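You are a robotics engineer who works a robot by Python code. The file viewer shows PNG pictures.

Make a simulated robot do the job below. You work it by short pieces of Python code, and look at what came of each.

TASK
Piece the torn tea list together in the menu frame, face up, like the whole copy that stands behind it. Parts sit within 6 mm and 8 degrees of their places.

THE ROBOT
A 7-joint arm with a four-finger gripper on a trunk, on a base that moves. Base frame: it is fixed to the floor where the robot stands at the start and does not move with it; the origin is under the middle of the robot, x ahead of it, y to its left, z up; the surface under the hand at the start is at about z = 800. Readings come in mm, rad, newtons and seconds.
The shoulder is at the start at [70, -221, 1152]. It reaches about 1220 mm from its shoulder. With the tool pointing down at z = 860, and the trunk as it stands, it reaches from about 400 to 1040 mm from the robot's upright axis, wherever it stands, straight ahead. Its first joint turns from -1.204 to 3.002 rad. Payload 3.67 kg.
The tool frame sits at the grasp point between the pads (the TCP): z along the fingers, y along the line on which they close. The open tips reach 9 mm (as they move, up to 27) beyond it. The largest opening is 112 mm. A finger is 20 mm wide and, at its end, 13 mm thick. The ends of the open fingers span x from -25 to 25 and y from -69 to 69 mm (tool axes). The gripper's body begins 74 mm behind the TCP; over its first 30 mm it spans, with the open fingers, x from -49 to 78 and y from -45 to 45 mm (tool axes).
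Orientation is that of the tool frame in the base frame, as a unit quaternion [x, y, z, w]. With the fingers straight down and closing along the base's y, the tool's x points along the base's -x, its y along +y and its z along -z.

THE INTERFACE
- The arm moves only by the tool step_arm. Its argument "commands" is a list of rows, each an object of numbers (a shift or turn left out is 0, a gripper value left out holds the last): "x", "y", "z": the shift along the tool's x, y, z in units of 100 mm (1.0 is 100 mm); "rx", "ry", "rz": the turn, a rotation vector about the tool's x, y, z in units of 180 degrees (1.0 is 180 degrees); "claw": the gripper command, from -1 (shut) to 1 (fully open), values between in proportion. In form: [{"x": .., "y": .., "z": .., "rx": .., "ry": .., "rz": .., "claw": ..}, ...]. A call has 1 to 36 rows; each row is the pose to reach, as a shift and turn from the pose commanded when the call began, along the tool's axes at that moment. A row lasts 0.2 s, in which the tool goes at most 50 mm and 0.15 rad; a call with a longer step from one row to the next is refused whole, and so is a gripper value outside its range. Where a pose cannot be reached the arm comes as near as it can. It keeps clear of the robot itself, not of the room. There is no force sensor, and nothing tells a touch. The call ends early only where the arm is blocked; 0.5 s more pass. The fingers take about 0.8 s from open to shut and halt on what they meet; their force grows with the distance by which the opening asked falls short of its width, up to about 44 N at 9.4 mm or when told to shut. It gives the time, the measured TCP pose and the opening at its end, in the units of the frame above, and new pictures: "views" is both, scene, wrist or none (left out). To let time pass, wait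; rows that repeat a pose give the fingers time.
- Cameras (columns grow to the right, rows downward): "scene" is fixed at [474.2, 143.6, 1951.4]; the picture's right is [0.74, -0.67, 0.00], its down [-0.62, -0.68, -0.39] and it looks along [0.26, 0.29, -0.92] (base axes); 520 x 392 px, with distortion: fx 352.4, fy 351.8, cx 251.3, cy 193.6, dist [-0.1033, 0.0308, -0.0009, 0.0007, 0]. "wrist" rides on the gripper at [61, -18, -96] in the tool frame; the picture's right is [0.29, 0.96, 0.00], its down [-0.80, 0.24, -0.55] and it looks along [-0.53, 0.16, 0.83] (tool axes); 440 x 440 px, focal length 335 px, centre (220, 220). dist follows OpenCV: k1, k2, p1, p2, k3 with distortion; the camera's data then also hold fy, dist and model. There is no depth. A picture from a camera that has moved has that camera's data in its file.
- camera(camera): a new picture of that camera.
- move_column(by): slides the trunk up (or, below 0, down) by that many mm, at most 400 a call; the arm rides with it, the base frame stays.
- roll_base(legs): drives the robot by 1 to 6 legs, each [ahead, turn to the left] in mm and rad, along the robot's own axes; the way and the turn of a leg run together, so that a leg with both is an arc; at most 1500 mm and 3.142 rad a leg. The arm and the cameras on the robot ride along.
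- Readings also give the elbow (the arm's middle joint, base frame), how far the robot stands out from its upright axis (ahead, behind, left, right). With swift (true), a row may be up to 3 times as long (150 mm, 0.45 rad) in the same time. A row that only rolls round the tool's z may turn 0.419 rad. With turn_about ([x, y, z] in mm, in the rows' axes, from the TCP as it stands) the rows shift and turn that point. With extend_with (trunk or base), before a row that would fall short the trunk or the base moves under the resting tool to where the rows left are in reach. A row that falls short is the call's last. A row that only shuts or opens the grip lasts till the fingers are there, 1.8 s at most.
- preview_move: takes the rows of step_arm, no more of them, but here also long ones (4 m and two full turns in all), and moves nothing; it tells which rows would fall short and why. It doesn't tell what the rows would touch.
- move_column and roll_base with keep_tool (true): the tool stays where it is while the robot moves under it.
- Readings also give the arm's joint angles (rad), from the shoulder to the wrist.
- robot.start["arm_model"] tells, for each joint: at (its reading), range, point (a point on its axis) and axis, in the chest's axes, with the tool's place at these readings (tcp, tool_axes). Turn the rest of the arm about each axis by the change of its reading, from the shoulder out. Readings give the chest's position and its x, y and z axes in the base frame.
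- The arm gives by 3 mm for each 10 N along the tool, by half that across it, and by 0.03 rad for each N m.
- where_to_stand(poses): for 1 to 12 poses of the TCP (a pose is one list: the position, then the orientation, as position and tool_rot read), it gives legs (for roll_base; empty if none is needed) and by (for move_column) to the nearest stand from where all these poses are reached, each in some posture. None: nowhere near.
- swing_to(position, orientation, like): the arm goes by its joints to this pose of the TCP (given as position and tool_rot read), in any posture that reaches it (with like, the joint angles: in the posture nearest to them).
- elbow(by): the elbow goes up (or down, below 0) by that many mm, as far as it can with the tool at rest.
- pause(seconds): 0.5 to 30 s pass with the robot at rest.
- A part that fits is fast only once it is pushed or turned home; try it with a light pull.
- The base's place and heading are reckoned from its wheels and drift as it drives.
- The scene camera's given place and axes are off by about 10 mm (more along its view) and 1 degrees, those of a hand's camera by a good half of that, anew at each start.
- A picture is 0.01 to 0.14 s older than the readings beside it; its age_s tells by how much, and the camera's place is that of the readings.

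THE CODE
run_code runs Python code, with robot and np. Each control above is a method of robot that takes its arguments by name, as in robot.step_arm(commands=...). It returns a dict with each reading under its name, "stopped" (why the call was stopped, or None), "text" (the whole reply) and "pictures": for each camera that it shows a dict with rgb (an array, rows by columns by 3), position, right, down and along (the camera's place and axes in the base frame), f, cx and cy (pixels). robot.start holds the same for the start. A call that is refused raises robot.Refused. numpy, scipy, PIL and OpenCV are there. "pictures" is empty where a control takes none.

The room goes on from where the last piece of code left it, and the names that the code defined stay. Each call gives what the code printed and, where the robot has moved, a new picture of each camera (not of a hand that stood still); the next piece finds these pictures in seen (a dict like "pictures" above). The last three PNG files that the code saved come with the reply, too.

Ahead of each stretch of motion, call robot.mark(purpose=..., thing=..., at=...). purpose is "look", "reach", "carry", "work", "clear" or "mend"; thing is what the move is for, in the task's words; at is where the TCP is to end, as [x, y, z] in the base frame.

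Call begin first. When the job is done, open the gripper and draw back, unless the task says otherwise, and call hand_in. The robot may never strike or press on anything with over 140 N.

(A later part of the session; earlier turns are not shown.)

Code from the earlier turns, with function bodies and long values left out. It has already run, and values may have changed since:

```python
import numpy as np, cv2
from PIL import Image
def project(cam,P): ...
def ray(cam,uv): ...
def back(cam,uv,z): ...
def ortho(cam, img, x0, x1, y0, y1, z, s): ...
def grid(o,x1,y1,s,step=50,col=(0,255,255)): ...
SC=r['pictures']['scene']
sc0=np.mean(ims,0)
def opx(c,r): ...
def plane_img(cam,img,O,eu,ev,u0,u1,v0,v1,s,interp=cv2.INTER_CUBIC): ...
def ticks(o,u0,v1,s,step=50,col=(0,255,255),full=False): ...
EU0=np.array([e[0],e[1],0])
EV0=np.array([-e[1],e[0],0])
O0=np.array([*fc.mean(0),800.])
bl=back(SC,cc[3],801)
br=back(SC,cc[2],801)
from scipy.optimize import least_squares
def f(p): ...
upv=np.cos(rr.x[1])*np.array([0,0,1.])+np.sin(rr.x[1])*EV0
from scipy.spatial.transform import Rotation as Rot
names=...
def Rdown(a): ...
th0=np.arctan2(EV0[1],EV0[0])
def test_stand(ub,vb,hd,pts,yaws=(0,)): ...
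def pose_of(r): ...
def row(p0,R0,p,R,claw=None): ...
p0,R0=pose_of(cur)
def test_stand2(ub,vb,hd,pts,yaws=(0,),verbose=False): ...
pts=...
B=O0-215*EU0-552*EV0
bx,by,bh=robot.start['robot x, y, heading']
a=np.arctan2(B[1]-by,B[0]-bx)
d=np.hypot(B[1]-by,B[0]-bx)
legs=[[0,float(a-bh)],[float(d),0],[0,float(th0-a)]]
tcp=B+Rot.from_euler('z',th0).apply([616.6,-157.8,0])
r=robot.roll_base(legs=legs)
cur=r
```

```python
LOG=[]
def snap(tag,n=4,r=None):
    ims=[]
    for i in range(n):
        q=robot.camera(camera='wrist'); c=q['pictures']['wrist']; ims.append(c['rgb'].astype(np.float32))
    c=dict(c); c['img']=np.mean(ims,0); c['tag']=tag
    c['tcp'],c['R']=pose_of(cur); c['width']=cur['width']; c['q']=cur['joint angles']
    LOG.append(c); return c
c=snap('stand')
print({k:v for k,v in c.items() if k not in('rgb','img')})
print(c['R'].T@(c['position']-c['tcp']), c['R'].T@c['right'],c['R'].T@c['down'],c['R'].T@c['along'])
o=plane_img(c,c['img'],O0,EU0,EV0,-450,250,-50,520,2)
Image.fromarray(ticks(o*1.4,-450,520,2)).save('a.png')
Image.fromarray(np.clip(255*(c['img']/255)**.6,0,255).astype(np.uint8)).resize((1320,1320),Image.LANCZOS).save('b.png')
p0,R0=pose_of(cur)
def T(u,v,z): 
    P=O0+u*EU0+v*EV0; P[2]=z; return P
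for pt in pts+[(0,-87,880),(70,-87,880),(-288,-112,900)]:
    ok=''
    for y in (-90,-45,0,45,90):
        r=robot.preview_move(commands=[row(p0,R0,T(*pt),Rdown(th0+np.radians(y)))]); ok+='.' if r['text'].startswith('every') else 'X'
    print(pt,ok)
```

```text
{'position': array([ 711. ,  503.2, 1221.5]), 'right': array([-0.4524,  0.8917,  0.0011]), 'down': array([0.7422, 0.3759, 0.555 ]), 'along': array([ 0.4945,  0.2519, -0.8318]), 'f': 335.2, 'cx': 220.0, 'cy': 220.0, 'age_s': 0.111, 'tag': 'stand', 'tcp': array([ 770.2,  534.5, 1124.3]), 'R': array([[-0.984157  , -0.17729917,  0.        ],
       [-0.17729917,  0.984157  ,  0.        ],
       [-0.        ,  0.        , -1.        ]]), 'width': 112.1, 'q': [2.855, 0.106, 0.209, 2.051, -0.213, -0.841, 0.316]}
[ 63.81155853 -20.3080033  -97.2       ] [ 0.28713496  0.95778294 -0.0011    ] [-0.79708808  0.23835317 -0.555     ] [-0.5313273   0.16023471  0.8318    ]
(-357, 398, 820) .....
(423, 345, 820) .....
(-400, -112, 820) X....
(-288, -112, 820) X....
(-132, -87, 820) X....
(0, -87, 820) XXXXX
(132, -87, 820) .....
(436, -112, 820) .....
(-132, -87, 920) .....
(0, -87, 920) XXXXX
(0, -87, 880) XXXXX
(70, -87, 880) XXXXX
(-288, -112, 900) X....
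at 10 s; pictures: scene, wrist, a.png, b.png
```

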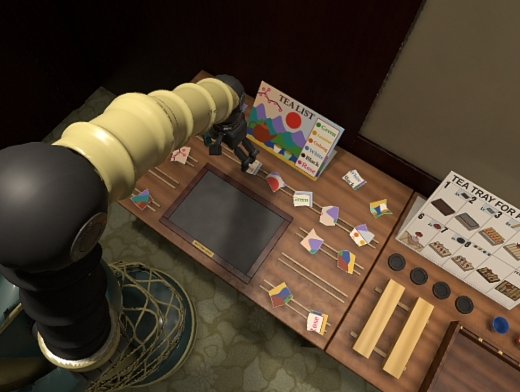

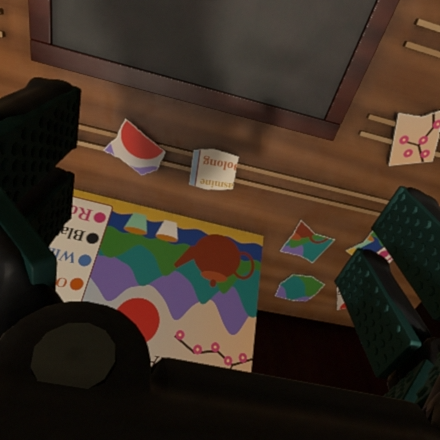

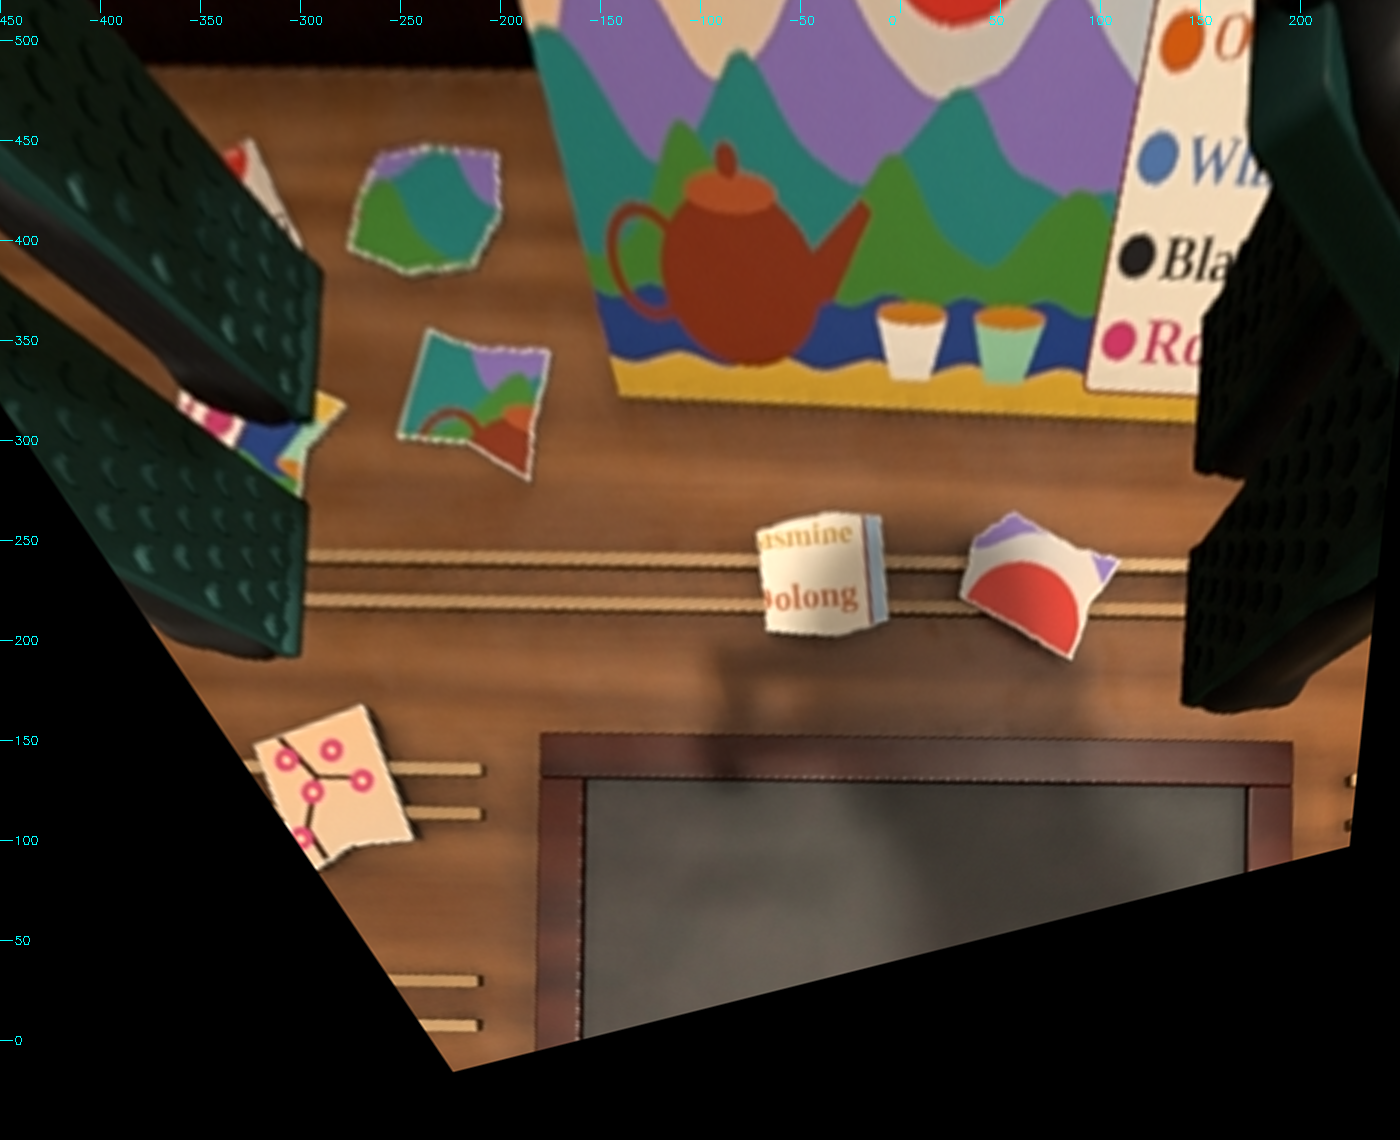

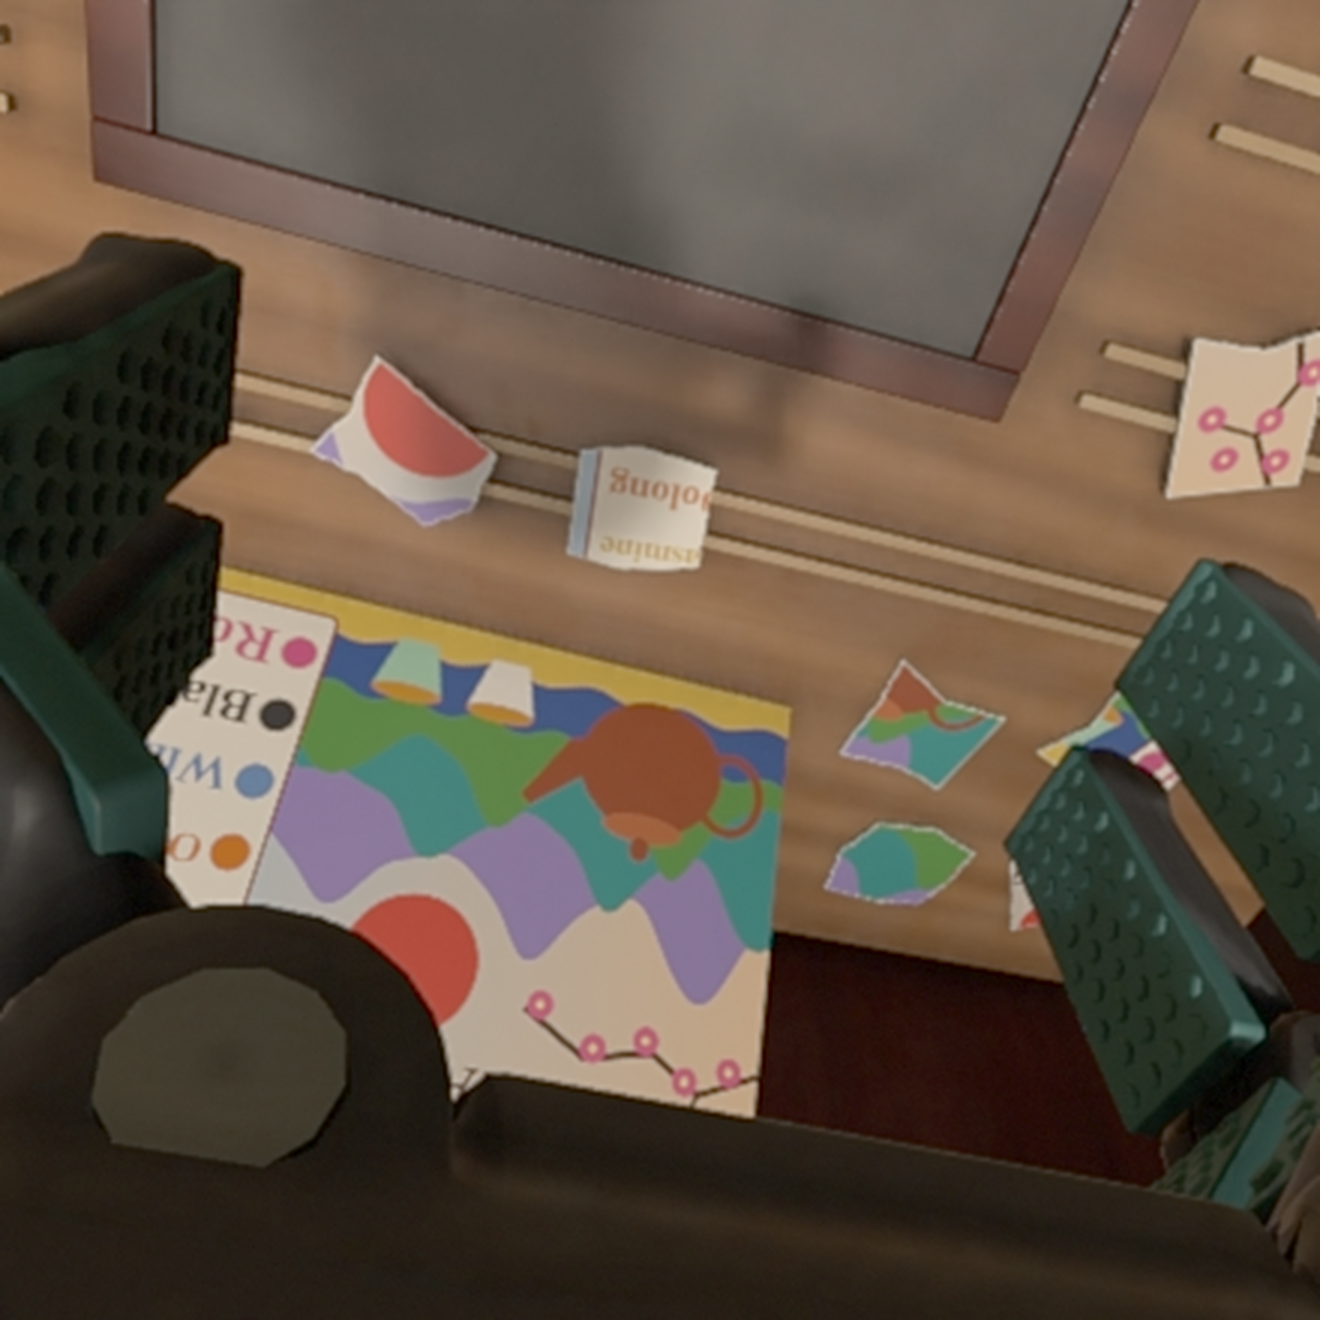

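```python
from scipy.spatial.transform import Slerp
O1=O0+8*EU0+13*EV0
def T(u,v,z):
    P=O1+u*EU0+v*EV0; P[2]=z; return P
def uv_of(P): d=np.asarray(P)-O1; return np.array([d@EU0,d@EV0,P[2]])
CAM_t=np.array([63.4,-19.7,-97.3]); CAM_R=np.stack([c['R'].T@c['right'],c['R'].T@c['down'],c['R'].T@c['along']],1)
def simcam(p,R):
    M=R@CAM_R
    return dict(position=p+R@CAM_t,right=M[:,0],down=M[:,1],along=M[:,2],f=335.2,cx=220.,cy=220.)
sh=8*EU0+13*EV0
cor=np.array([bl,br,br+224*upv,bl+224*upv])+sh
def lookpose(x):
    R=Rot.from_rotvec(EU0*x[3]).as_matrix()@Rdown(th0+x[4]); return T(*x[:3]),R
def ff(x):
    p,R=lookpose(x); return (project(simcam(p,R),cor)-np.array([[385,22],[95,22],[85,215],[395,215]])).ravel()
rr=least_squares(ff,[30,280,1100,.2,-.25],x_scale=[100,100,100,.3,.3]); print(rr.x,rr.fun.round())
for x in [rr.x,[30,270,1110,.28,-.29]]:
    p,R=lookpose(x); print(project(simcam(p,R),cor).round())
    print(robot.preview_move(commands=[row(p0,R0,p,R)])['text'])
```

```text
[ 3.49188205e+01  2.52873241e+02  1.14611153e+03  2.82783201e-01
 -3.09217286e-01] [-3.  1. -1. -2.  2.  0.  2.  1.]
[[382.  23.]
 [ 94.  20.]
 [ 87. 215.]
 [397. 216.]]
every row is in reach
[[393.  23.]
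 [ 76.  13.]
 [ 64. 230.]
 [408. 237.]]
every row is in reach
at 10 s; pictures: scene, wrist
```

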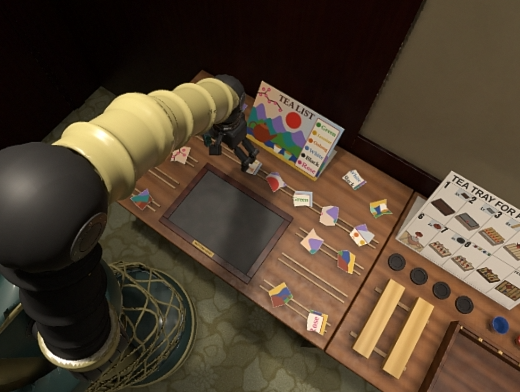

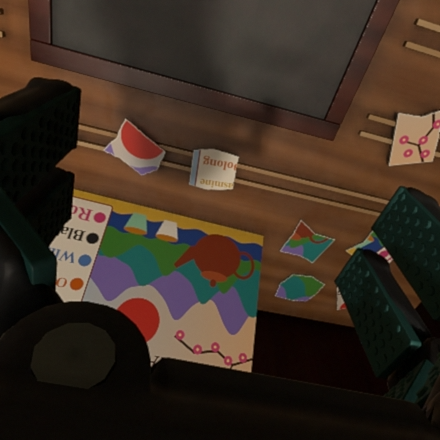

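```python
from scipy.ndimage import gaussian_filter1d
def claw_of(w): return float(np.clip(w/56.-1,-1,1))
def plan(p0,R0,wps,blend=25.,vmax=46.,wmax=0.14,slow_end=0.35):
    P=[np.array(p0,float)]+[np.array(w[0],float) for w in wps]; Rs=[R0]+[w[1] for w in wps]
    # unwrapped rotation vectors (world frame) relative to R0
    rv=[np.zeros(3)]
    for R in Rs[1:]:
        v=Rot.from_matrix(R@R0.T).as_rotvec(); n=np.linalg.norm(v)
        if n>1e-6:
            alt=v*(1-2*np.pi/n)
            if np.linalg.norm(alt-rv[-1])<np.linalg.norm(v-rv[-1]): v=alt
        rv.append(v)
    X=np.c_[np.array(P),np.array(rv)]
    dist=lambda a,b:max(np.linalg.norm(a[:3]-b[:3])/vmax,np.linalg.norm(a[3:]-b[3:])/wmax)
    pts=[X[0]]
    for i in range(1,len(X)-1):
        a,b,cn=X[i-1],X[i],X[i+1]
        fa=min(.45,blend/max(np.linalg.norm(a[:3]-b[:3]),1e-6)); fb=min(.45,blend/max(np.linalg.norm(cn[:3]-b[:3]),1e-6))
        A=b+(a-b)*fa; C=b+(cn-b)*fb
        for t in np.linspace(0,1,12): pts.append((1-t)**2*A+2*t*(1-t)*b+t*t*C)
    pts.append(X[-1]); pts=np.array(pts)
    s=np.r_[0,np.cumsum([dist(pts[i],pts[i+1]) for i in range(len(pts)-1)])]; L=s[-1]
    if L<1e-6: return [(P[-1],Rs[-1])]
    N=max(1,int(np.ceil(L)))
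    while True:
        k=np.arange(N); w=np.minimum(1,np.minimum(.45+.35*k,slow_end*(0.6+(N-1-k))))
        if w.sum()>=L: break
        N+=1
    ss=np.cumsum(w)/w.sum()*L
    out=[]
    for t in ss:
        x=np.array([np.interp(t,s,pts[:,j]) for j in range(6)])
        out.append((x[:3],Rot.from_rotvec(x[3:]).as_matrix()@R0))
    return out
def send(poses,widths=None,preview=False):
    global cur,cmd_p,cmd_R
    rows=[row(cmd_p,cmd_R,p,R,None if (widths is None or widths[i] is None) else claw_of(widths[i])) for i,(p,R) in enumerate(poses)]
    assert len(rows)<=36,len(rows)
    t=robot.preview_move(commands=rows)['text']
    if preview: return t
    if not t.startswith('every row'): raise RuntimeError(t)
    r=robot.step_arm(commands=rows); cur=r
    cmd_p,cmd_R=np.array(poses[-1][0],float),poses[-1][1]
    p,R=pose_of(r)
    print('t',r['time'],'n',len(rows),'uvz',uv_of(p).round(1),'err',(p-cmd_p).round(1),'rot err',Rot.from_matrix(R@cmd_R.T).as_rotvec().round(4),'w',r['width'],'stopped',r['stopped'])
    return r
def go(wps,width=None,wat=0,preview=False,**k):
    poses=plan(cmd_p,cmd_R,wps,**k); ws=[None]*len(poses)
    if width is not None: ws[min(wat,len(poses)-1)]=width
    return send(poses,ws,preview)
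def mark(purpose,thing,P): robot.mark(purpose=purpose,thing=thing,at=[float(x) for x in P])
pl,Rl=lookpose(rr.x)
mark('look','the whole copy of the tea list',pl)
cur=robot.move_column(by=110,keep_tool=True); print(cur['text'])
cmd_p,cmd_R=pose_of(cur)
go([(pl,Rl)])
c=snap('copy',8)
Image.fromarray(np.clip(255*(c['img']/255)**.7,0,255).astype(np.uint8)).resize((1320,1320),Image.LANCZOS).save('b.png')
print(cur['text'])
```

```text
time: 12.1
position: [769.6, 535.1, 1123.3]
tool_rot: [-0.089, 0.996, 0.0, 0.0]
width: 112.1
joint angles: [2.704, 0.07, 0.183, 2.114, -0.243, -0.62, 0.337]
elbow: [495.8, 390.7, 1715.9]
trunk travel left (down, up): [-710.0, 130.0]
robot x, y, heading: [134.5, 580.6, 0.181]
stands out: [683.0, 280.0, 300.0, 319.0]
chest position: [135.1, 580.6, 1259.7]
chest axes: [[0.9842, 0.1771, -0.0001], [-0.1771, 0.9842, 0.0004], [0.0002, -0.0004, 1.0]]
t 13.8 n 6 uvz [  36.1  253.  1144.7] err [ 0.4 -1.2 -1.4] rot err [0.0013 0.0036 0.0058] w 112.1 stopped None
time: 13.8
position: [943.1, 512.0, 1144.7]
tool_rot: [0.04, 0.989, 0.038, 0.134]
width: 112.1
joint angles: [2.597, 0.066, 0.072, 1.855, -0.183, -0.475, 0.426]
elbow: [544.0, 397.0, 1685.5]
joints allow a turn about the tool's z of: [1.92, -4.189]
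trunk travel left (down, up): [-710.0, 130.0]
robot x, y, heading: [134.5, 580.6, 0.181]
stands out: [825.0, 280.0, 300.0, 316.0]
chest position: [135.1, 580.6, 1259.7]
chest axes: [[0.9842, 0.1771, -0.0001], [-0.1771, 0.9842, 0.0004], [0.0002, -0.0004, 1.0]]
at 14 s; pictures: scene, wrist, b.png
```

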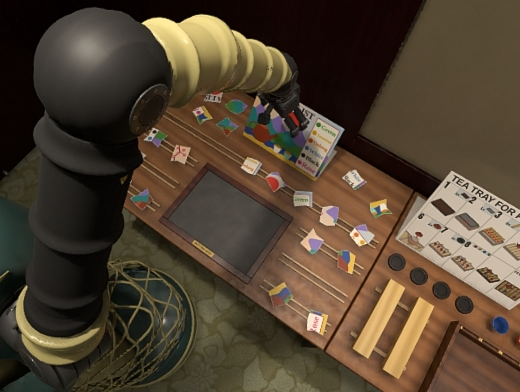

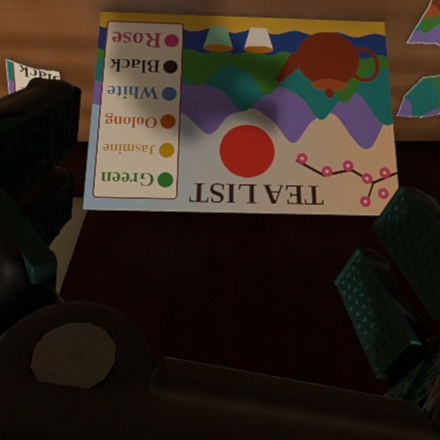

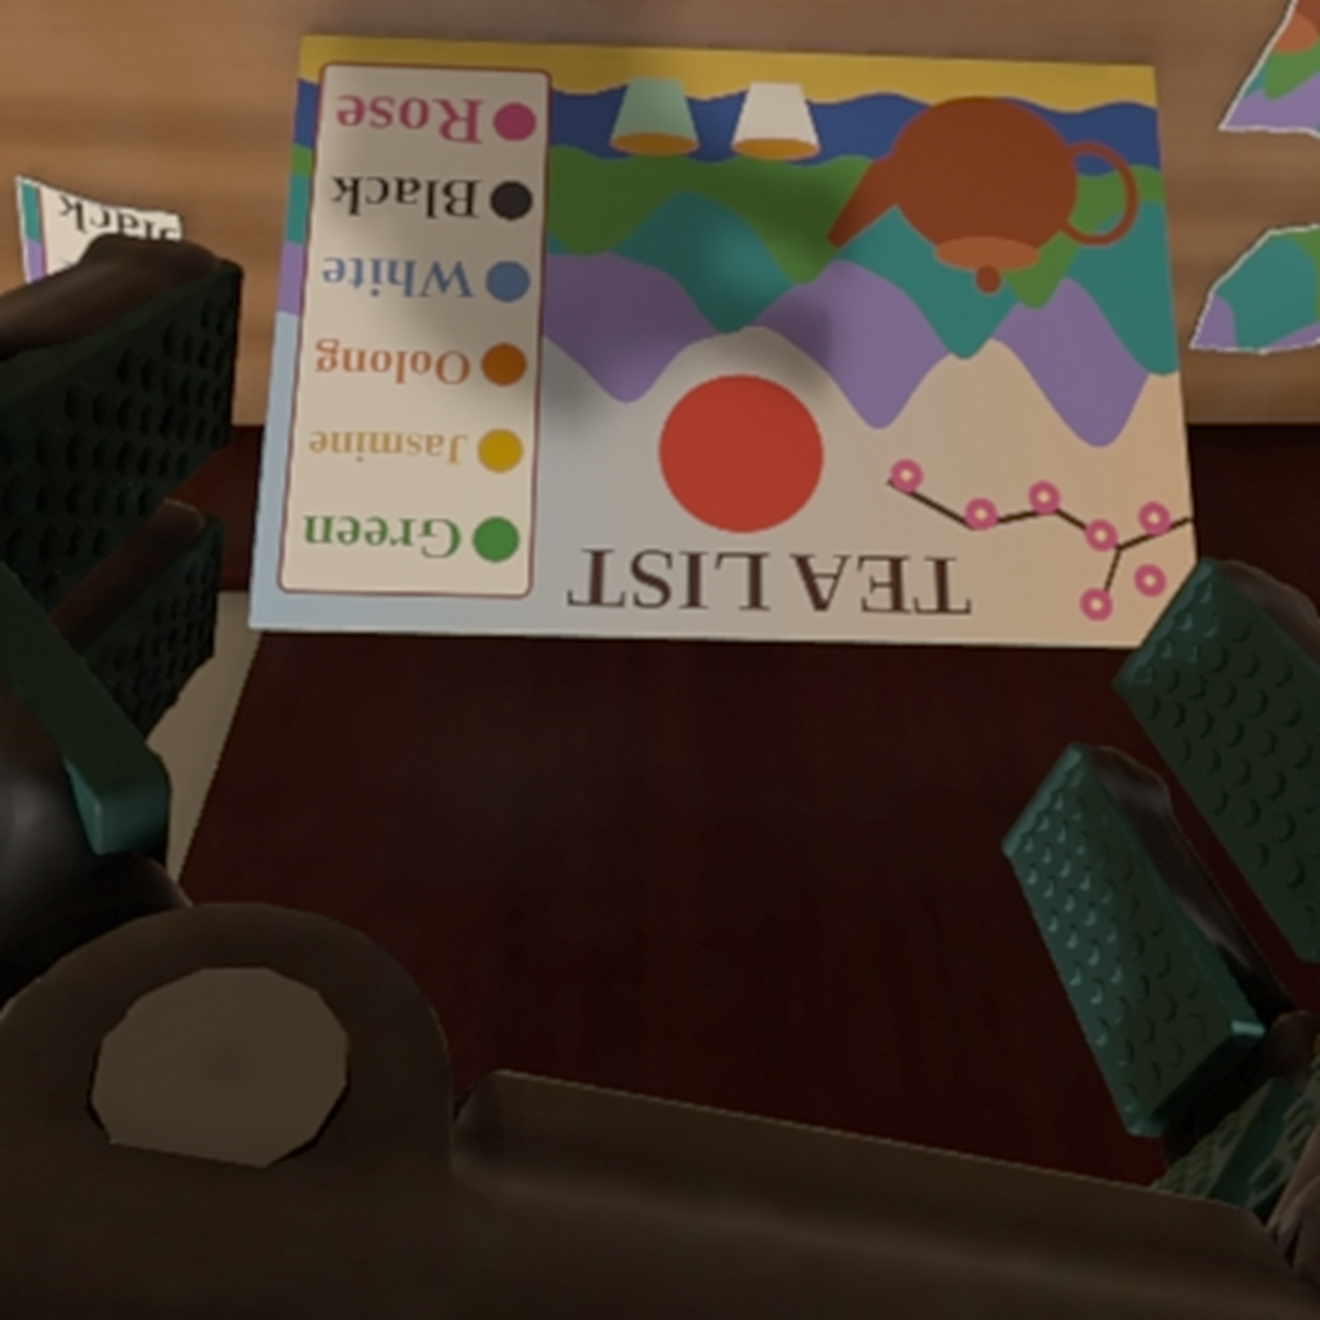

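```python
from scipy.ndimage import map_coordinates
def edge_line(img,a,b,t0=.05,t1=.95,n=60,hw=3.,chan=None):
    a=np.array(a,float);b=np.array(b,float); d=(b-a)/np.linalg.norm(b-a); nn=np.array([-d[1],d[0]])
    s=np.arange(-hw,hw+.01,.1); pts=[]
    for t in np.linspace(t0,t1,n):
        q=a+(b-a)*t; X=q[0]+s*nn[0]; Y=q[1]+s*nn[1]
        pr=np.stack([map_coordinates(img[...,k],[Y,X],order=3,prefilter=False) for k in range(3)],1)
        g=np.linalg.norm(np.gradient(pr,axis=0),axis=1); i=g.argmax()
        if 0<i<len(s)-1: pts.append(q+s[i]*nn)
    pts=np.array(pts)
    for it in range(4):
        m=pts.mean(0); u_,s_,vt=np.linalg.svd(pts-m); e=(pts-m)@vt[1]; pts=pts[np.abs(e)<max(.15,2*e.std())]
    return np.r_[vt[1],-vt[1]@m],e.std(),pts
def inter(l1,l2): x=np.cross(l1,l2); return x[:2]/x[2]
cp=LOG[-1]; img=cp['img']
BLp,BRp,TRp,TLp=[np.array(x)/3-1/3 for x in [(1153,67),(303,36),(249,626),(1205,648)]]
Lb=edge_line(img,BLp,BRp); Lr=edge_line(img,BRp,TRp); Lt=edge_line(img,TRp,TLp,t1=.9); Ll=edge_line(img,TLp,BLp,t0=.17)
print([x[1] for x in (Lb,Lr,Lt,Ll)])
cq=np.array([inter(Ll[0],Lb[0]),inter(Lb[0],Lr[0]),inter(Lr[0],Lt[0]),inter(Lt[0],Ll[0])]); print(cq)
for cxy in (220.,219.5):
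    K=np.array([[335.2,0,cxy],[0,335.2,cxy],[0,0,1]])
    def f(x):
        ob=np.array([[-165,-x[6],0],[165,-x[6],0],[165,x[6],0],[-165,x[6],0]])
        return (cv2.projectPoints(ob,x[:3],x[3:6],K,None)[0][:,0]-cq).ravel()
    ok,rv,tv=cv2.solvePnP(np.array([[-165,-112,0],[165,-112,0],[165,112,0],[-165,112,0.]]),cq,K,None)
    q=least_squares(f,np.r_[rv.ravel(),tv.ravel(),112]); print(q.x,q.fun.round(2))
    M=np.stack([cp['right'],cp['down'],cp['along']],1); Rc=M@Rot.from_rotvec(q.x[:3]).as_matrix(); tc=cp['position']+M@q.x[3:6]
    print([uv_of(tc+Rc@np.array([a*165,b*q.x[6],0])).round(1) for a,b in[(-1,-1),(1,-1),(1,1),(-1,1)]])
TW,TH=330.,2*q.x[6]
Hc=cv2.getPerspectiveTransform(np.float32([[-TW/2,-TH/2],[TW/2,-TH/2],[TW/2,TH/2],[-TW/2,TH/2]]),np.float32(cq))
def tmpl(s,m=10):
    us=-TW/2-m+(np.arange(int((TW+2*m)*s))+.5)/s; vs=TH/2+m-(np.arange(int((TH+2*m)*s))+.5)/s
    U,V=np.meshgrid(us,vs); q=cv2.perspectiveTransform(np.stack([U,V],-1).astype(np.float32),Hc)
    return cv2.remap(cp['img'],q[...,0],q[...,1],cv2.INTER_CUBIC)
t4=tmpl(4)
Image.fromarray(ticks(255*np.clip(t4/200,0,1)**.7,-TW/2-10,TH/2+10,4)).save('a.png')
```

```text
[np.float64(0.14067246754252738), np.float64(0.13424422890068913), np.float64(0.1020659626955962), np.float64(0.13152104329847622)]
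[[383.57888312  21.67191144]
 [100.52428678  11.29108429]
 [ 81.85580102 209.29491502]
 [400.68907088 215.67843308]]
[-2.67083198e-02  3.09854926e+00 -2.92681975e-01  2.58300730e+01
 -1.22170024e+02  3.67999746e+02  1.16534643e+02] [-0.04 -0.02 -0.05  0.02  0.05 -0.07  0.03  0.08]
[array([-156.6,  316. ,  790.4]), array([173. , 300.6, 789.9]), array([178.7, 415.8, 992.4]), array([-150.9,  431.2,  992.9])]
[-2.69812262e-02  3.09876599e+00 -2.92717649e-01  2.63595454e+01
 -1.21617086e+02  3.67991034e+02  1.16498303e+02] [-0.05 -0.02 -0.07  0.02  0.06 -0.09  0.04  0.09]
[array([-157.1,  316.4,  790.9]), array([172.5, 301. , 790.3]), array([178.2, 416.2, 992.7]), array([-151.4,  431.5,  993.4])]
at 14 s; pictures: a.png
```

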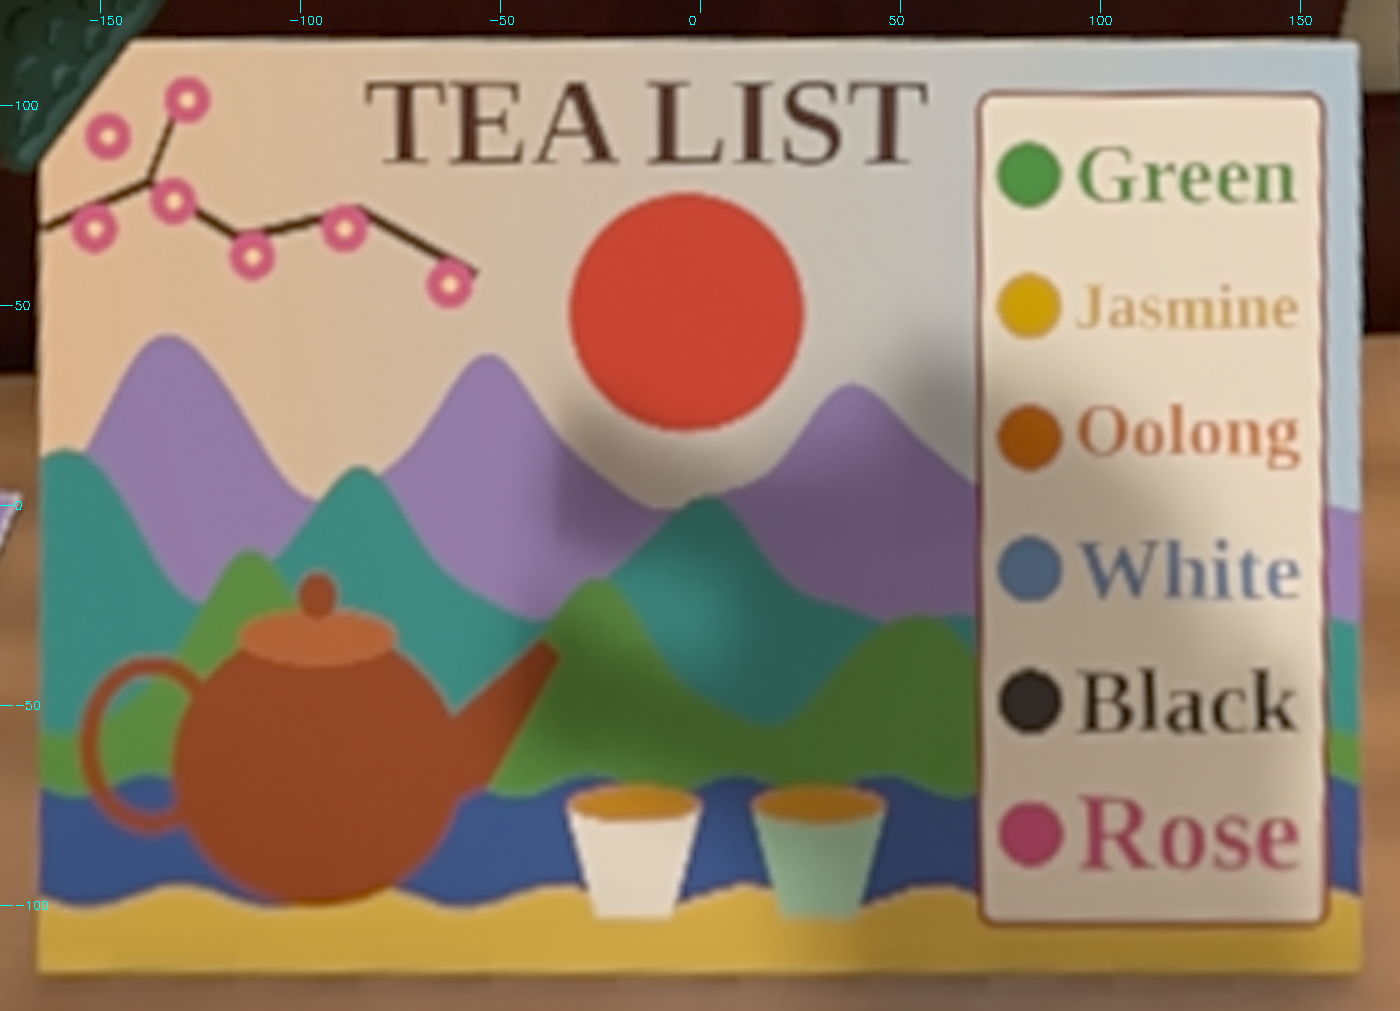

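```python
from scipy.ndimage import gaussian_filter
SCL=322/330.   # provisional real size of the picture
def tsample(U,V,img=None):
    q=cv2.perspectiveTransform(np.stack([U/SCL,V/SCL-0.65],-1).astype(np.float32).reshape(-1,1,2),Hc).reshape(U.shape+(2,))
    im=cp['img'] if img is None else img
    return np.stack([map_coordinates(im[...,k],[q[...,1],q[...,0]],order=1,mode='nearest') for k in range(3)],-1)
cpb=cv2.GaussianBlur(cp['img'],(0,0),1.6)
def rot2(a): return np.array([[np.cos(a),-np.sin(a)],[np.sin(a),np.cos(a)]])
def feat(x):
    l=np.log(x+8.); m=l.mean(-1,keepdims=True); return np.concatenate([1.5*(l-m),0.7*m],-1)
est={}
g=np.arange(-24,24.1,2.); GU,GV=np.meshgrid(g,g); mk=GU**2+GV**2<=24**2; G=np.stack([GU[mk],GV[mk]],1)
for key,(nm,u,v) in names.items():
    z=800 if v>270 else 806
    P=O0+(u+G[:,:1])*EU0+(v+G[:,1:])*EV0
    P=SC['position']+(P-SC['position'])  # plane z=800 rectification as read
    q=project(SC,P); A=feat(np.stack([map_coordinates(sc0[...,k],[q[:,1],q[:,0]],order=1) for k in range(3)],-1)); A0=A-A.mean(0)
    cen=np.array([(key[1]-2)*64.4,(1.5-key[0])*56.5])
    def res(x):
        t=G@rot2(x[2])+x[:2]   # table offset = rot(a) * (t - c)
        B=feat(tsample(t[:,0],t[:,1],cpb)); return (B-B.mean(0)-A0).ravel()
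    best=[]
    for a in np.radians(np.arange(0,360,15)):
        for du in(-8,0,8):
            for dv in(-8,0,8):
                x=np.r_[cen+[du,dv],a]; best.append((np.sum(res(x)**2),x))
    best.sort(key=lambda t:t[0])
    sols=sorted([least_squares(res,b[1],x_scale=[1,1,.05],diff_step=None,loss='soft_l1',f_scale=.1,jac=lambda x:np.stack([(res(x+d)-res(x-d))/(2*d.sum()) for d in np.diag([.5,.5,.02])],1)) for b in best[:4]],key=lambda s:s.cost)
    x=sols[0].x; a=(x[2]+np.pi)%(2*np.pi)-np.pi
    # pose: table = rot(a)*(t - cen) + pos
    pos=np.array([u,v])+rot2(a)@(cen-x[:2])
    est[key]=dict(pos=pos,a=a,cen=cen,name=nm,z=z)
    print(key,nm,(x[:2]-cen).round(1),round(np.degrees(a),1),round(sols[0].cost,2))
tiles=[]
for r_ in range(4):
    rw=[]
    for c_ in range(5):
        e=est[(r_,c_)]; R2=rot2(e['a'])
        eu=R2[0,0]*EU0+R2[1,0]*EV0; ev=R2[0,1]*EU0+R2[1,1]*EV0
        rw.append(plane_img(SC,sc0,O0+e['pos'][0]*EU0+e['pos'][1]*EV0,eu,ev,-48,48,-44,44,3))
    tiles.append(np.concatenate(rw,1))
Image.fromarray(np.clip(np.concatenate(tiles,0),0,255).astype(np.uint8)).save('a.png')
```

```text
(0, 0) blossom [3.2 0.4] -68.2 2.02
(0, 1) TE [-1.1 -1.2] 89.9 1.54
(0, 2) A LIS [-4.1 -0.2] -154.1 3.63
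(0, 3) ST [-3.8  0. ] -172.8 1.79
(0, 4) Green [-9.9 -7.1] -150.2 1.1
(1, 0) mountain 1 [0.7 1.6] 81.5 2.9
(1, 1) mountain 2 [ 0.6 -2.7] 117.2 1.69
(1, 2) sun [-17.2   9.5] -147.6 7.5
(1, 3) yellow/orange dots [-3.1  2.1] -110.3 8.0
(1, 4) Jasmine Oolong [1.9 0.2] 5.2 0.56
(2, 0) teapot handle [3.5 1.1] -15.1 13.65
(2, 1) teapot lid [-2.7 -0.3] 76.4 16.67
(2, 2) teal hills [-2.4  0.3] -6.2 4.76
(2, 3) blue/black dots [-0.5 -0.7] -171.0 4.27
(2, 4) White Black [-18.8   2.5] -22.2 2.03
(3, 0) teapot foot left [14.  -5.6] -102.6 24.26
(3, 1) teapot foot right [-3.1 -4.3] 112.4 20.83
(3, 2) cups [-4.  -0.2] -131.0 12.55
(3, 3) rose dot [-0.2 -2.6] 157.6 9.06
(3, 4) Rose [ 0.8 -0.6] 107.1 2.54
at 14 s; pictures: a.png
```

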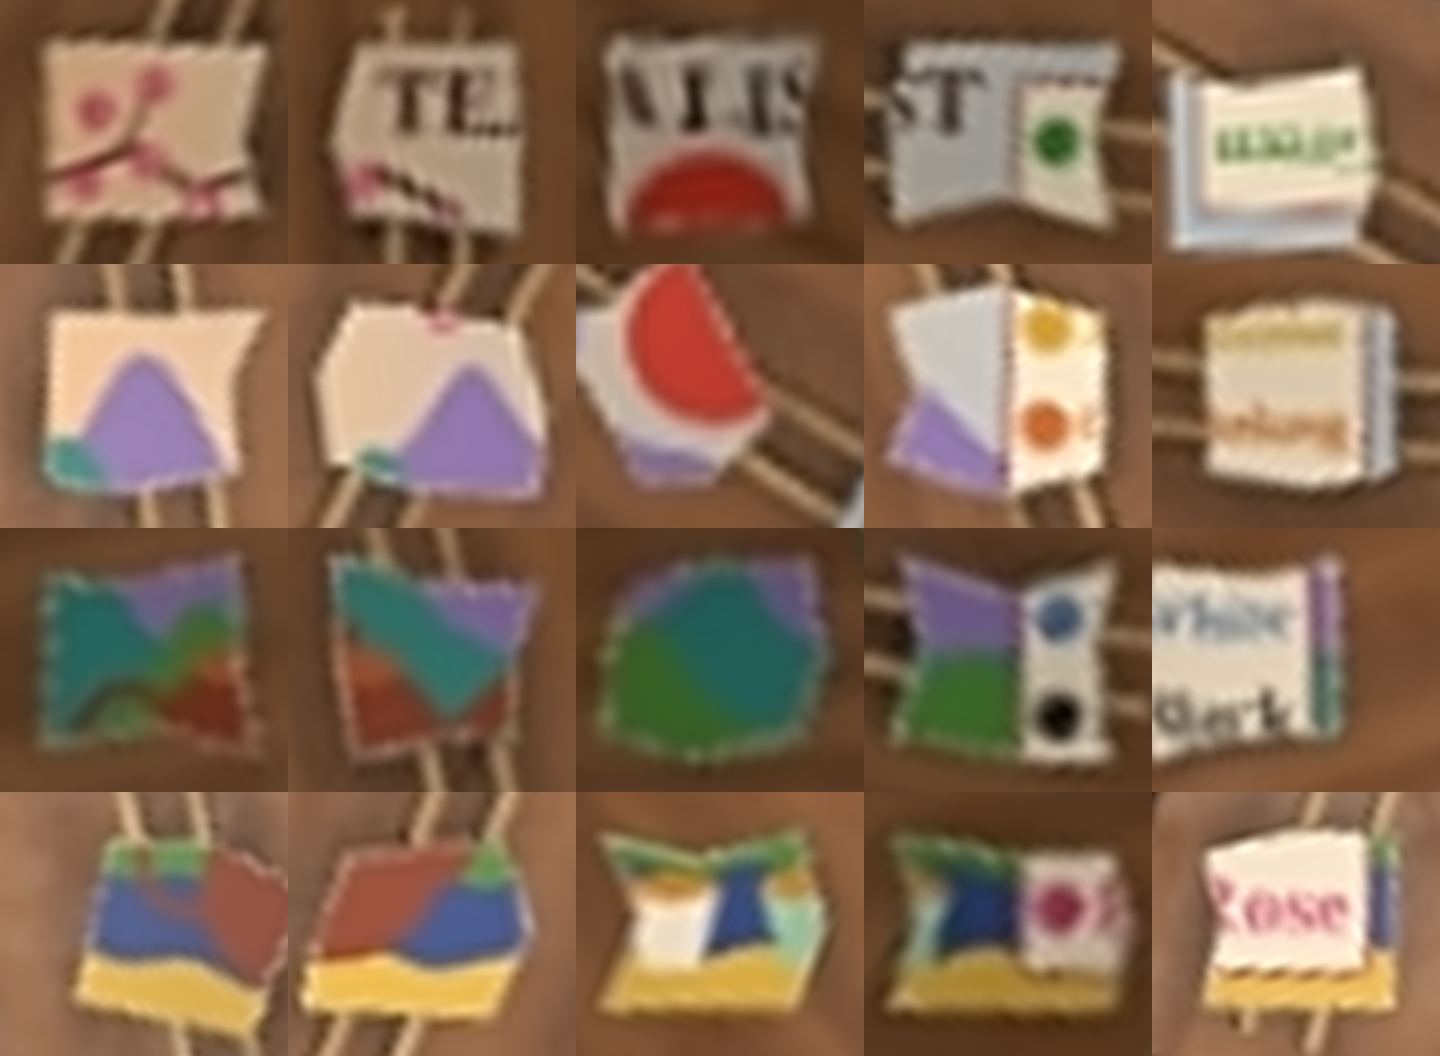

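```python
for key,a in {(0,4):30,(1,2):150,(2,4):-21,(3,0):-117}.items():
    est[key]['a']=np.radians(a); est[key]['pos']=np.array(names[key][1:],float)
def Rt(psi): return Rdown(th0+psi)
def show(c,fn='b.png',g=.7,sz=1320,gain=1.):
    Image.fromarray(np.clip(255*(gain*c['img']/255)**g,0,255).astype(np.uint8)).resize((sz,sz),Image.LANCZOS).save(fn)
P=T(178,208,965)
mark('reach','the "Green" scrap of the tea list',T(178,214,830))
go([(P,Rt(np.radians(75)))])
c=snap('green1',6); show(c)
print(cur['text'])
```

```text
t 17.7 n 14 uvz [178.  206.  964.8] err [-2.  -0.5 -0.2] rot err [ 0.0057  0.0027 -0.0035] w 112.1 stopped None
time: 17.7
position: [928.6, 363.2, 964.8]
tool_rot: [-0.692, 0.722, 0.003, 0.001]
width: 112.1
joint angles: [2.295, 0.527, 0.222, 1.773, -0.845, -0.707, -0.901]
elbow: [649.0, 189.0, 1537.9]
joints allow a turn about the tool's z of: [5.411, -2.269]
trunk travel left (down, up): [-710.0, 130.0]
robot x, y, heading: [134.5, 580.6, 0.181]
stands out: [823.0, 280.0, 300.0, 567.0]
chest position: [134.7, 581.1, 1262.3]
chest axes: [[0.9842, 0.1772, -0.0001], [-0.1772, 0.9842, 0.0005], [0.0002, -0.0005, 1.0]]
at 18 s; pictures: scene, wrist, b.png
```

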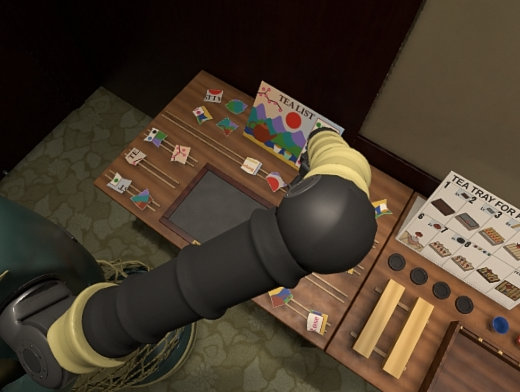

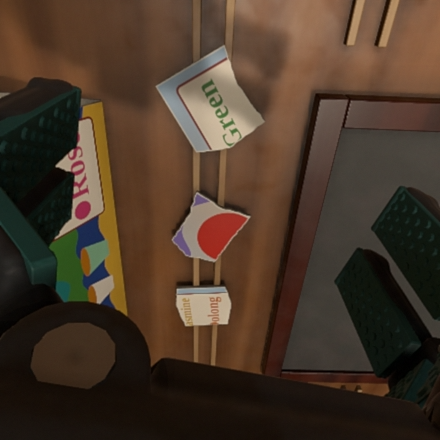

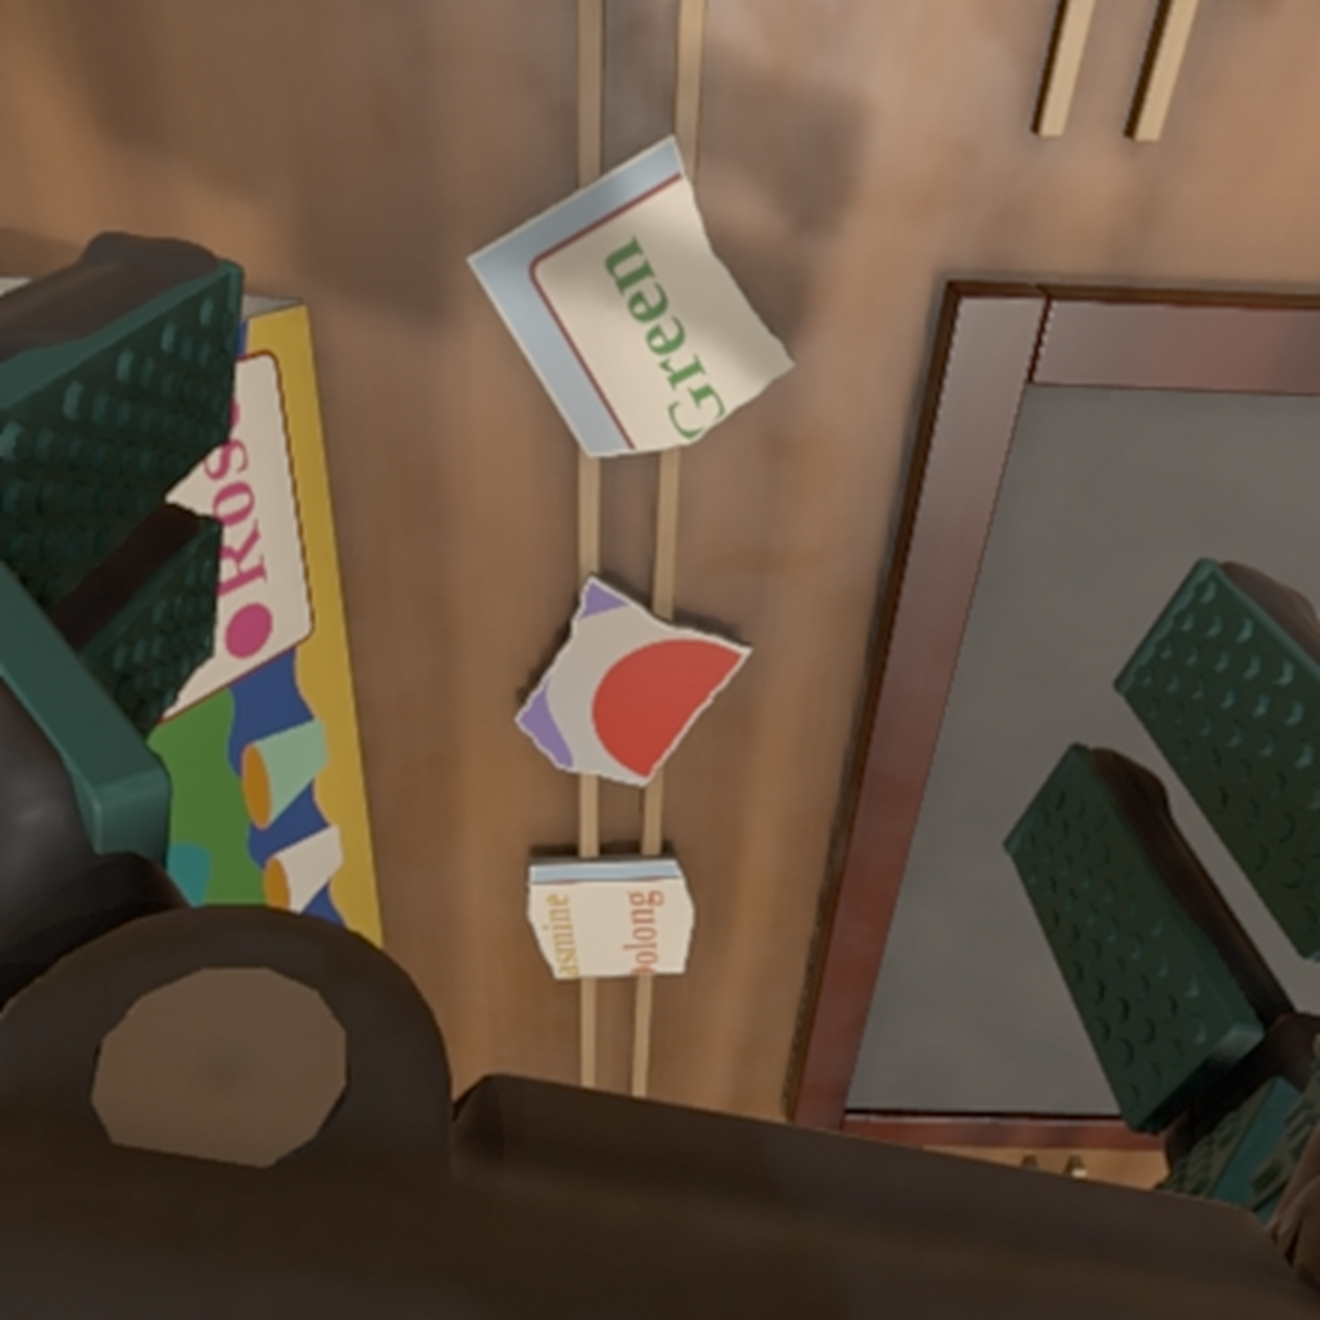

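```python
for c in LOG:
    M=np.stack([c['right'],c['down'],c['along']],1)
    print(c['tag'],(c['R'].T@(c['position']-c['tcp'])).round(2),Rot.from_matrix(c['R'].T@M@CAM_R.T).as_rotvec().round(4))
CAL=dict(t=np.zeros(3),r=np.zeros(3))
def orthM(c):
    M=np.stack([c['right'],c['down'],c['along']],1); u,_,vt=np.linalg.svd(M); return u@vt
def calcam(c,t=None,r=None,d=None):
    M=orthM(c); t=CAL['t'] if t is None else t; r=CAL['r'] if r is None else r
    d=c.get('d',np.zeros(6)) if d is None else d
    pos=c['position']+M@t+d[:3]; M=Rot.from_rotvec(d[3:]).as_matrix()@M@Rot.from_rotvec(r).as_matrix()
    return dict(position=pos,right=M[:,0],down=M[:,1],along=M[:,2],f=335.2,cx=219.5,cy=219.5)
def W3(uv,z):
    uv=np.asarray(uv,float); P=O1+uv[...,:1]*EU0+uv[...,1:2]*EV0; P[...,2]=z; return P
def piece_pts(e,t): return W3((np.asarray(t,float)-e['cen'])@rot2(e['a']).T+e['pos'],e['z'])
def samp(img,q,order=1):
    return np.stack([map_coordinates(img[...,k],[q[...,1],q[...,0]],order=order,mode='nearest') for k in range(3)],-1)
def tgrid(cen,half,s):
    g=(np.arange(int(2*half*s))+.5)/s-half; U,V=np.meshgrid(cen[0]+g,cen[1]-g); return np.stack([U,V],-1)
def pview(c,e,half=50,s=3):
    q=project(calcam(c),piece_pts(e,tgrid(e['cen'],half,s))).astype(np.float32)
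    return cv2.remap(c['img'],q[...,0],q[...,1],cv2.INTER_CUBIC)
def hp(img,m,sig):
    l=np.log(np.clip(img,0,None)+10.); w=gaussian_filter(m.astype(float),sig)+1e-6
    lo=np.stack([gaussian_filter(l[...,k]*m,sig)/w for k in range(3)],-1); return l-lo
from matplotlib.path import Path as MPath
```

```text
stand [ 63.81 -20.31 -97.2 ] [0. 0. 0.]
copy [ 60.49 -18.19 -99.59] [0.0048 0.0017 0.0007]
green1 [ 61.58 -16.76 -98.1 ] [ 0.0035  0.0018 -0.003 ]
Traceback (most recent call last):
  File "code14", line 26, in <module>
    from matplotlib.path import Path as MPath
ModuleNotFoundError: No module named 'matplotlib'
at 18 s; pictures: none, as the robot has not moved
```

```python
from scipy.ndimage import binary_erosion, distance_transform_edt
def pmask(e,half,s,inset=2.5,rad=21):
    G=tgrid(e['cen'],half,s)
    if 'poly' in e:
        m=np.zeros(G.shape[:2],np.uint8); q=np.c_[(e['poly'][:,0]-e['cen'][0]+half)*s-.5,(e['cen'][1]+half-e['poly'][:,1])*s-.5]
        cv2.fillPoly(m,[np.round(q*16).astype(np.int32)],1,shift=4)
        return distance_transform_edt(m)>inset*s
    return np.linalg.norm(G-e['cen'],axis=-1)<rad
OCC112=np.ones((440,440),np.uint8)
for pg in ([(0,92),(30,75),(60,76),(84,86),(80,150),(62,166),(77,172),(75,225),(55,250),(62,300),(100,298),(140,320),(153,358),(165,354),(380,383),(330,283),(357,244),(380,246),(368,228),(400,182),(440,192),(440,440),(0,440)],):
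    cv2.fillPoly(OCC112,[np.array(pg,np.int32)],0)
def visible(c,q):
    occ=c.get('occ',OCC112); qi=np.round(q).astype(int)
    ok=(qi[...,0]>=2)&(qi[...,0]<438)&(qi[...,1]>=2)&(qi[...,1]<438)
    return ok&(occ[np.clip(qi[...,1],0,439),np.clip(qi[...,0],0,439)]>0)
def align(c,e,cam=None,mode='rigid',sigs=(3.,1.5,.7),search=0,inset=2.5,verbose=False,ptsf=None):
    """returns A,b : template point t really lies where the model puts A(t-cen)+b+cen"""
    cam=calcam(c) if cam is None else cam; s=1.5; half=46
    ptsf=(lambda t:piece_pts(e,t)) if ptsf is None else ptsf
    G=tgrid(e['cen'],half,s); m0=pmask(e,half,s,inset); D=G-e['cen']
    Tm=tsample(G[...,0],G[...,1])
    m0&=(np.abs(G[...,0])<165*SCL-1.5)&(np.abs(G[...,1])<115.8*SCL-1.5)&~((G[...,1]-G[...,0])>(140+114)*SCL-6)
    q0=project(cam,ptsf(G)); res_mm=1/np.sqrt(abs(np.linalg.det(np.stack([q0[69,70]-q0[69,69],q0[70,69]-q0[69,69]]))))/s
    im=cv2.GaussianBlur(c['img'],(0,0),max(.01,0.62*np.sqrt(max(0,(1.1/res_mm)**2-1))))
    def AB(x):
        if mode=='rigid': return rot2(x[2]/30),x[:2]
        if mode=='sim': return rot2(x[2]/30)*(1+x[3]/30),x[:2]
        return rot2(x[2]/30)@np.array([[1+(x[3]+x[4])/30,x[5]/30],[x[5]/30,1+(x[3]-x[4])/30]]),x[:2]
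    def warp(x):
        A,b=AB(x); q=project(cam,ptsf(D@A.T+b+e['cen'])); return samp(im,q),q
    x=np.zeros(dict(rigid=3,sim=4,aff=6)[mode])
    def F(img,m,sg):
        h=hp(img,m,7*s); w=gaussian_filter(m.astype(float),sg*s)+1e-6
        return np.stack([gaussian_filter(h[...,k]*m,sg*s)/w for k in range(3)],-1)[m]
    if search:
        best=[]
        for du in np.arange(-search,search+.1,3):
            for dv in np.arange(-search,search+.1,3):
                y=x.copy(); y[:2]=du,dv; I,q=warp(y); m=m0&visible(c,q)
                if m.sum()<300: continue
                a=F(I,m,2.).ravel(); b=F(Tm,m,2.).ravel(); best.append((a@b/np.linalg.norm(a)/np.linalg.norm(b),y))
        if not best: return None
        x=max(best,key=lambda t:t[0])[1]
    for sg in sigs:
        I,q=warp(x); m=m0&visible(c,q)
        if m.sum()<400: return None
        ft=F(Tm,m,sg).ravel()
        for it in range(8):
            f0=F(warp(x)[0],m,sg).ravel()
            J=np.stack([(F(warp(x+d)[0],m,sg).ravel()-F(warp(x-d)[0],m,sg).ravel())/.5 for d in np.eye(len(x))*.25],1)
            gq=f0@ft/(ft@ft); r_=f0-gq*ft; w=1/np.sqrt(1+(r_/(2*r_.std()+1e-6))**2)
            Jf=np.c_[J,-ft]*w[:,None]; Hh=Jf.T@Jf
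            dx=-np.linalg.solve(Hh+1e-3*np.trace(Hh[:2,:2])*np.diag([1]*len(x)+[0])*.1,Jf.T@(r_*w))[:-1]; dx=np.clip(dx,-2,2); x=x+dx
            if np.abs(dx).max()<.02: break
    ncc=f0@ft/np.linalg.norm(f0)/np.linalg.norm(ft); A,b=AB(x)
    return dict(A=A,b=b,x=x,ncc=ncc,n=int(m.sum()),frac=m.sum()/m0.sum(),H=Hh[:-1,:-1],res=res_mm,tc=G[m].mean(0))
def apply_rigid(e,al):
    e['pos']=e['pos']+rot2(e['a'])@al['b']; e['a']=e['a']+al['x'][2]/30
for key,e in est.items():
    if 'fixed' not in e:  # move the scene estimate from the z=800 plane to the scrap's height
        S=uv_of(SC['position']+ (O1-O0)); e['pos']=S[:2]+(e['pos']-S[:2])*(S[2]-e['z'])/(S[2]-800); e['fixed']=1
tiles=[]
for ci,keys in [(0,[(1,2),(1,4),(2,0),(2,2),(0,0)]),(2,[(0,4),(1,2),(1,4)])]:
    rw=[]
    for k in keys:
        e=dict(est[k]); 
        al=align(LOG[ci],e,search=9); apply_rigid(e,al)
        a2=align(LOG[ci],e,mode='sim',sigs=(.7,))
        print(ci,k,e['pos'].round(1),round(np.degrees(e['a']),1),round(al['ncc'],3),'scale',round(1+a2['x'][3]/30,4),round(al['res'],2))
        rw.append(pview(LOG[ci],e)); est[k].update(pos=e['pos'],a=e['a'])
    while len(rw)<5: rw.append(rw[0]*0)
    tiles.append(np.concatenate(rw,1))
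Image.fromarray(np.clip(np.concatenate(tiles,0)*1.3,0,255).astype(np.uint8)).save('a.png')
```

```text
0 (1, 2) [ 65.3 208.4] 122.1 0.954 scale 0.9465 1.35
0 (1, 4) [-48.1 216.8] 4.2 0.887 scale 1.0012 1.42
0 (2, 0) [-222.1  309.3] -15.9 0.966 scale 0.9927 1.79
0 (2, 2) [-243.   402.8] -7.2 0.847 scale 0.4919 2.08
0 (0, 0) [-289.3  114. ] -69.5 0.989 scale 1.0025 1.31
2 (0, 4) [172.5 211.2] 30.9 0.926 scale 1.0083 0.72
2 (1, 2) [ 63.6 207. ] 123.1 0.977 scale 0.9897 1.02
2 (1, 4) [-49.5 215. ] 4.4 0.931 scale 0.9987 1.35
at 18 s; pictures: a.png
```

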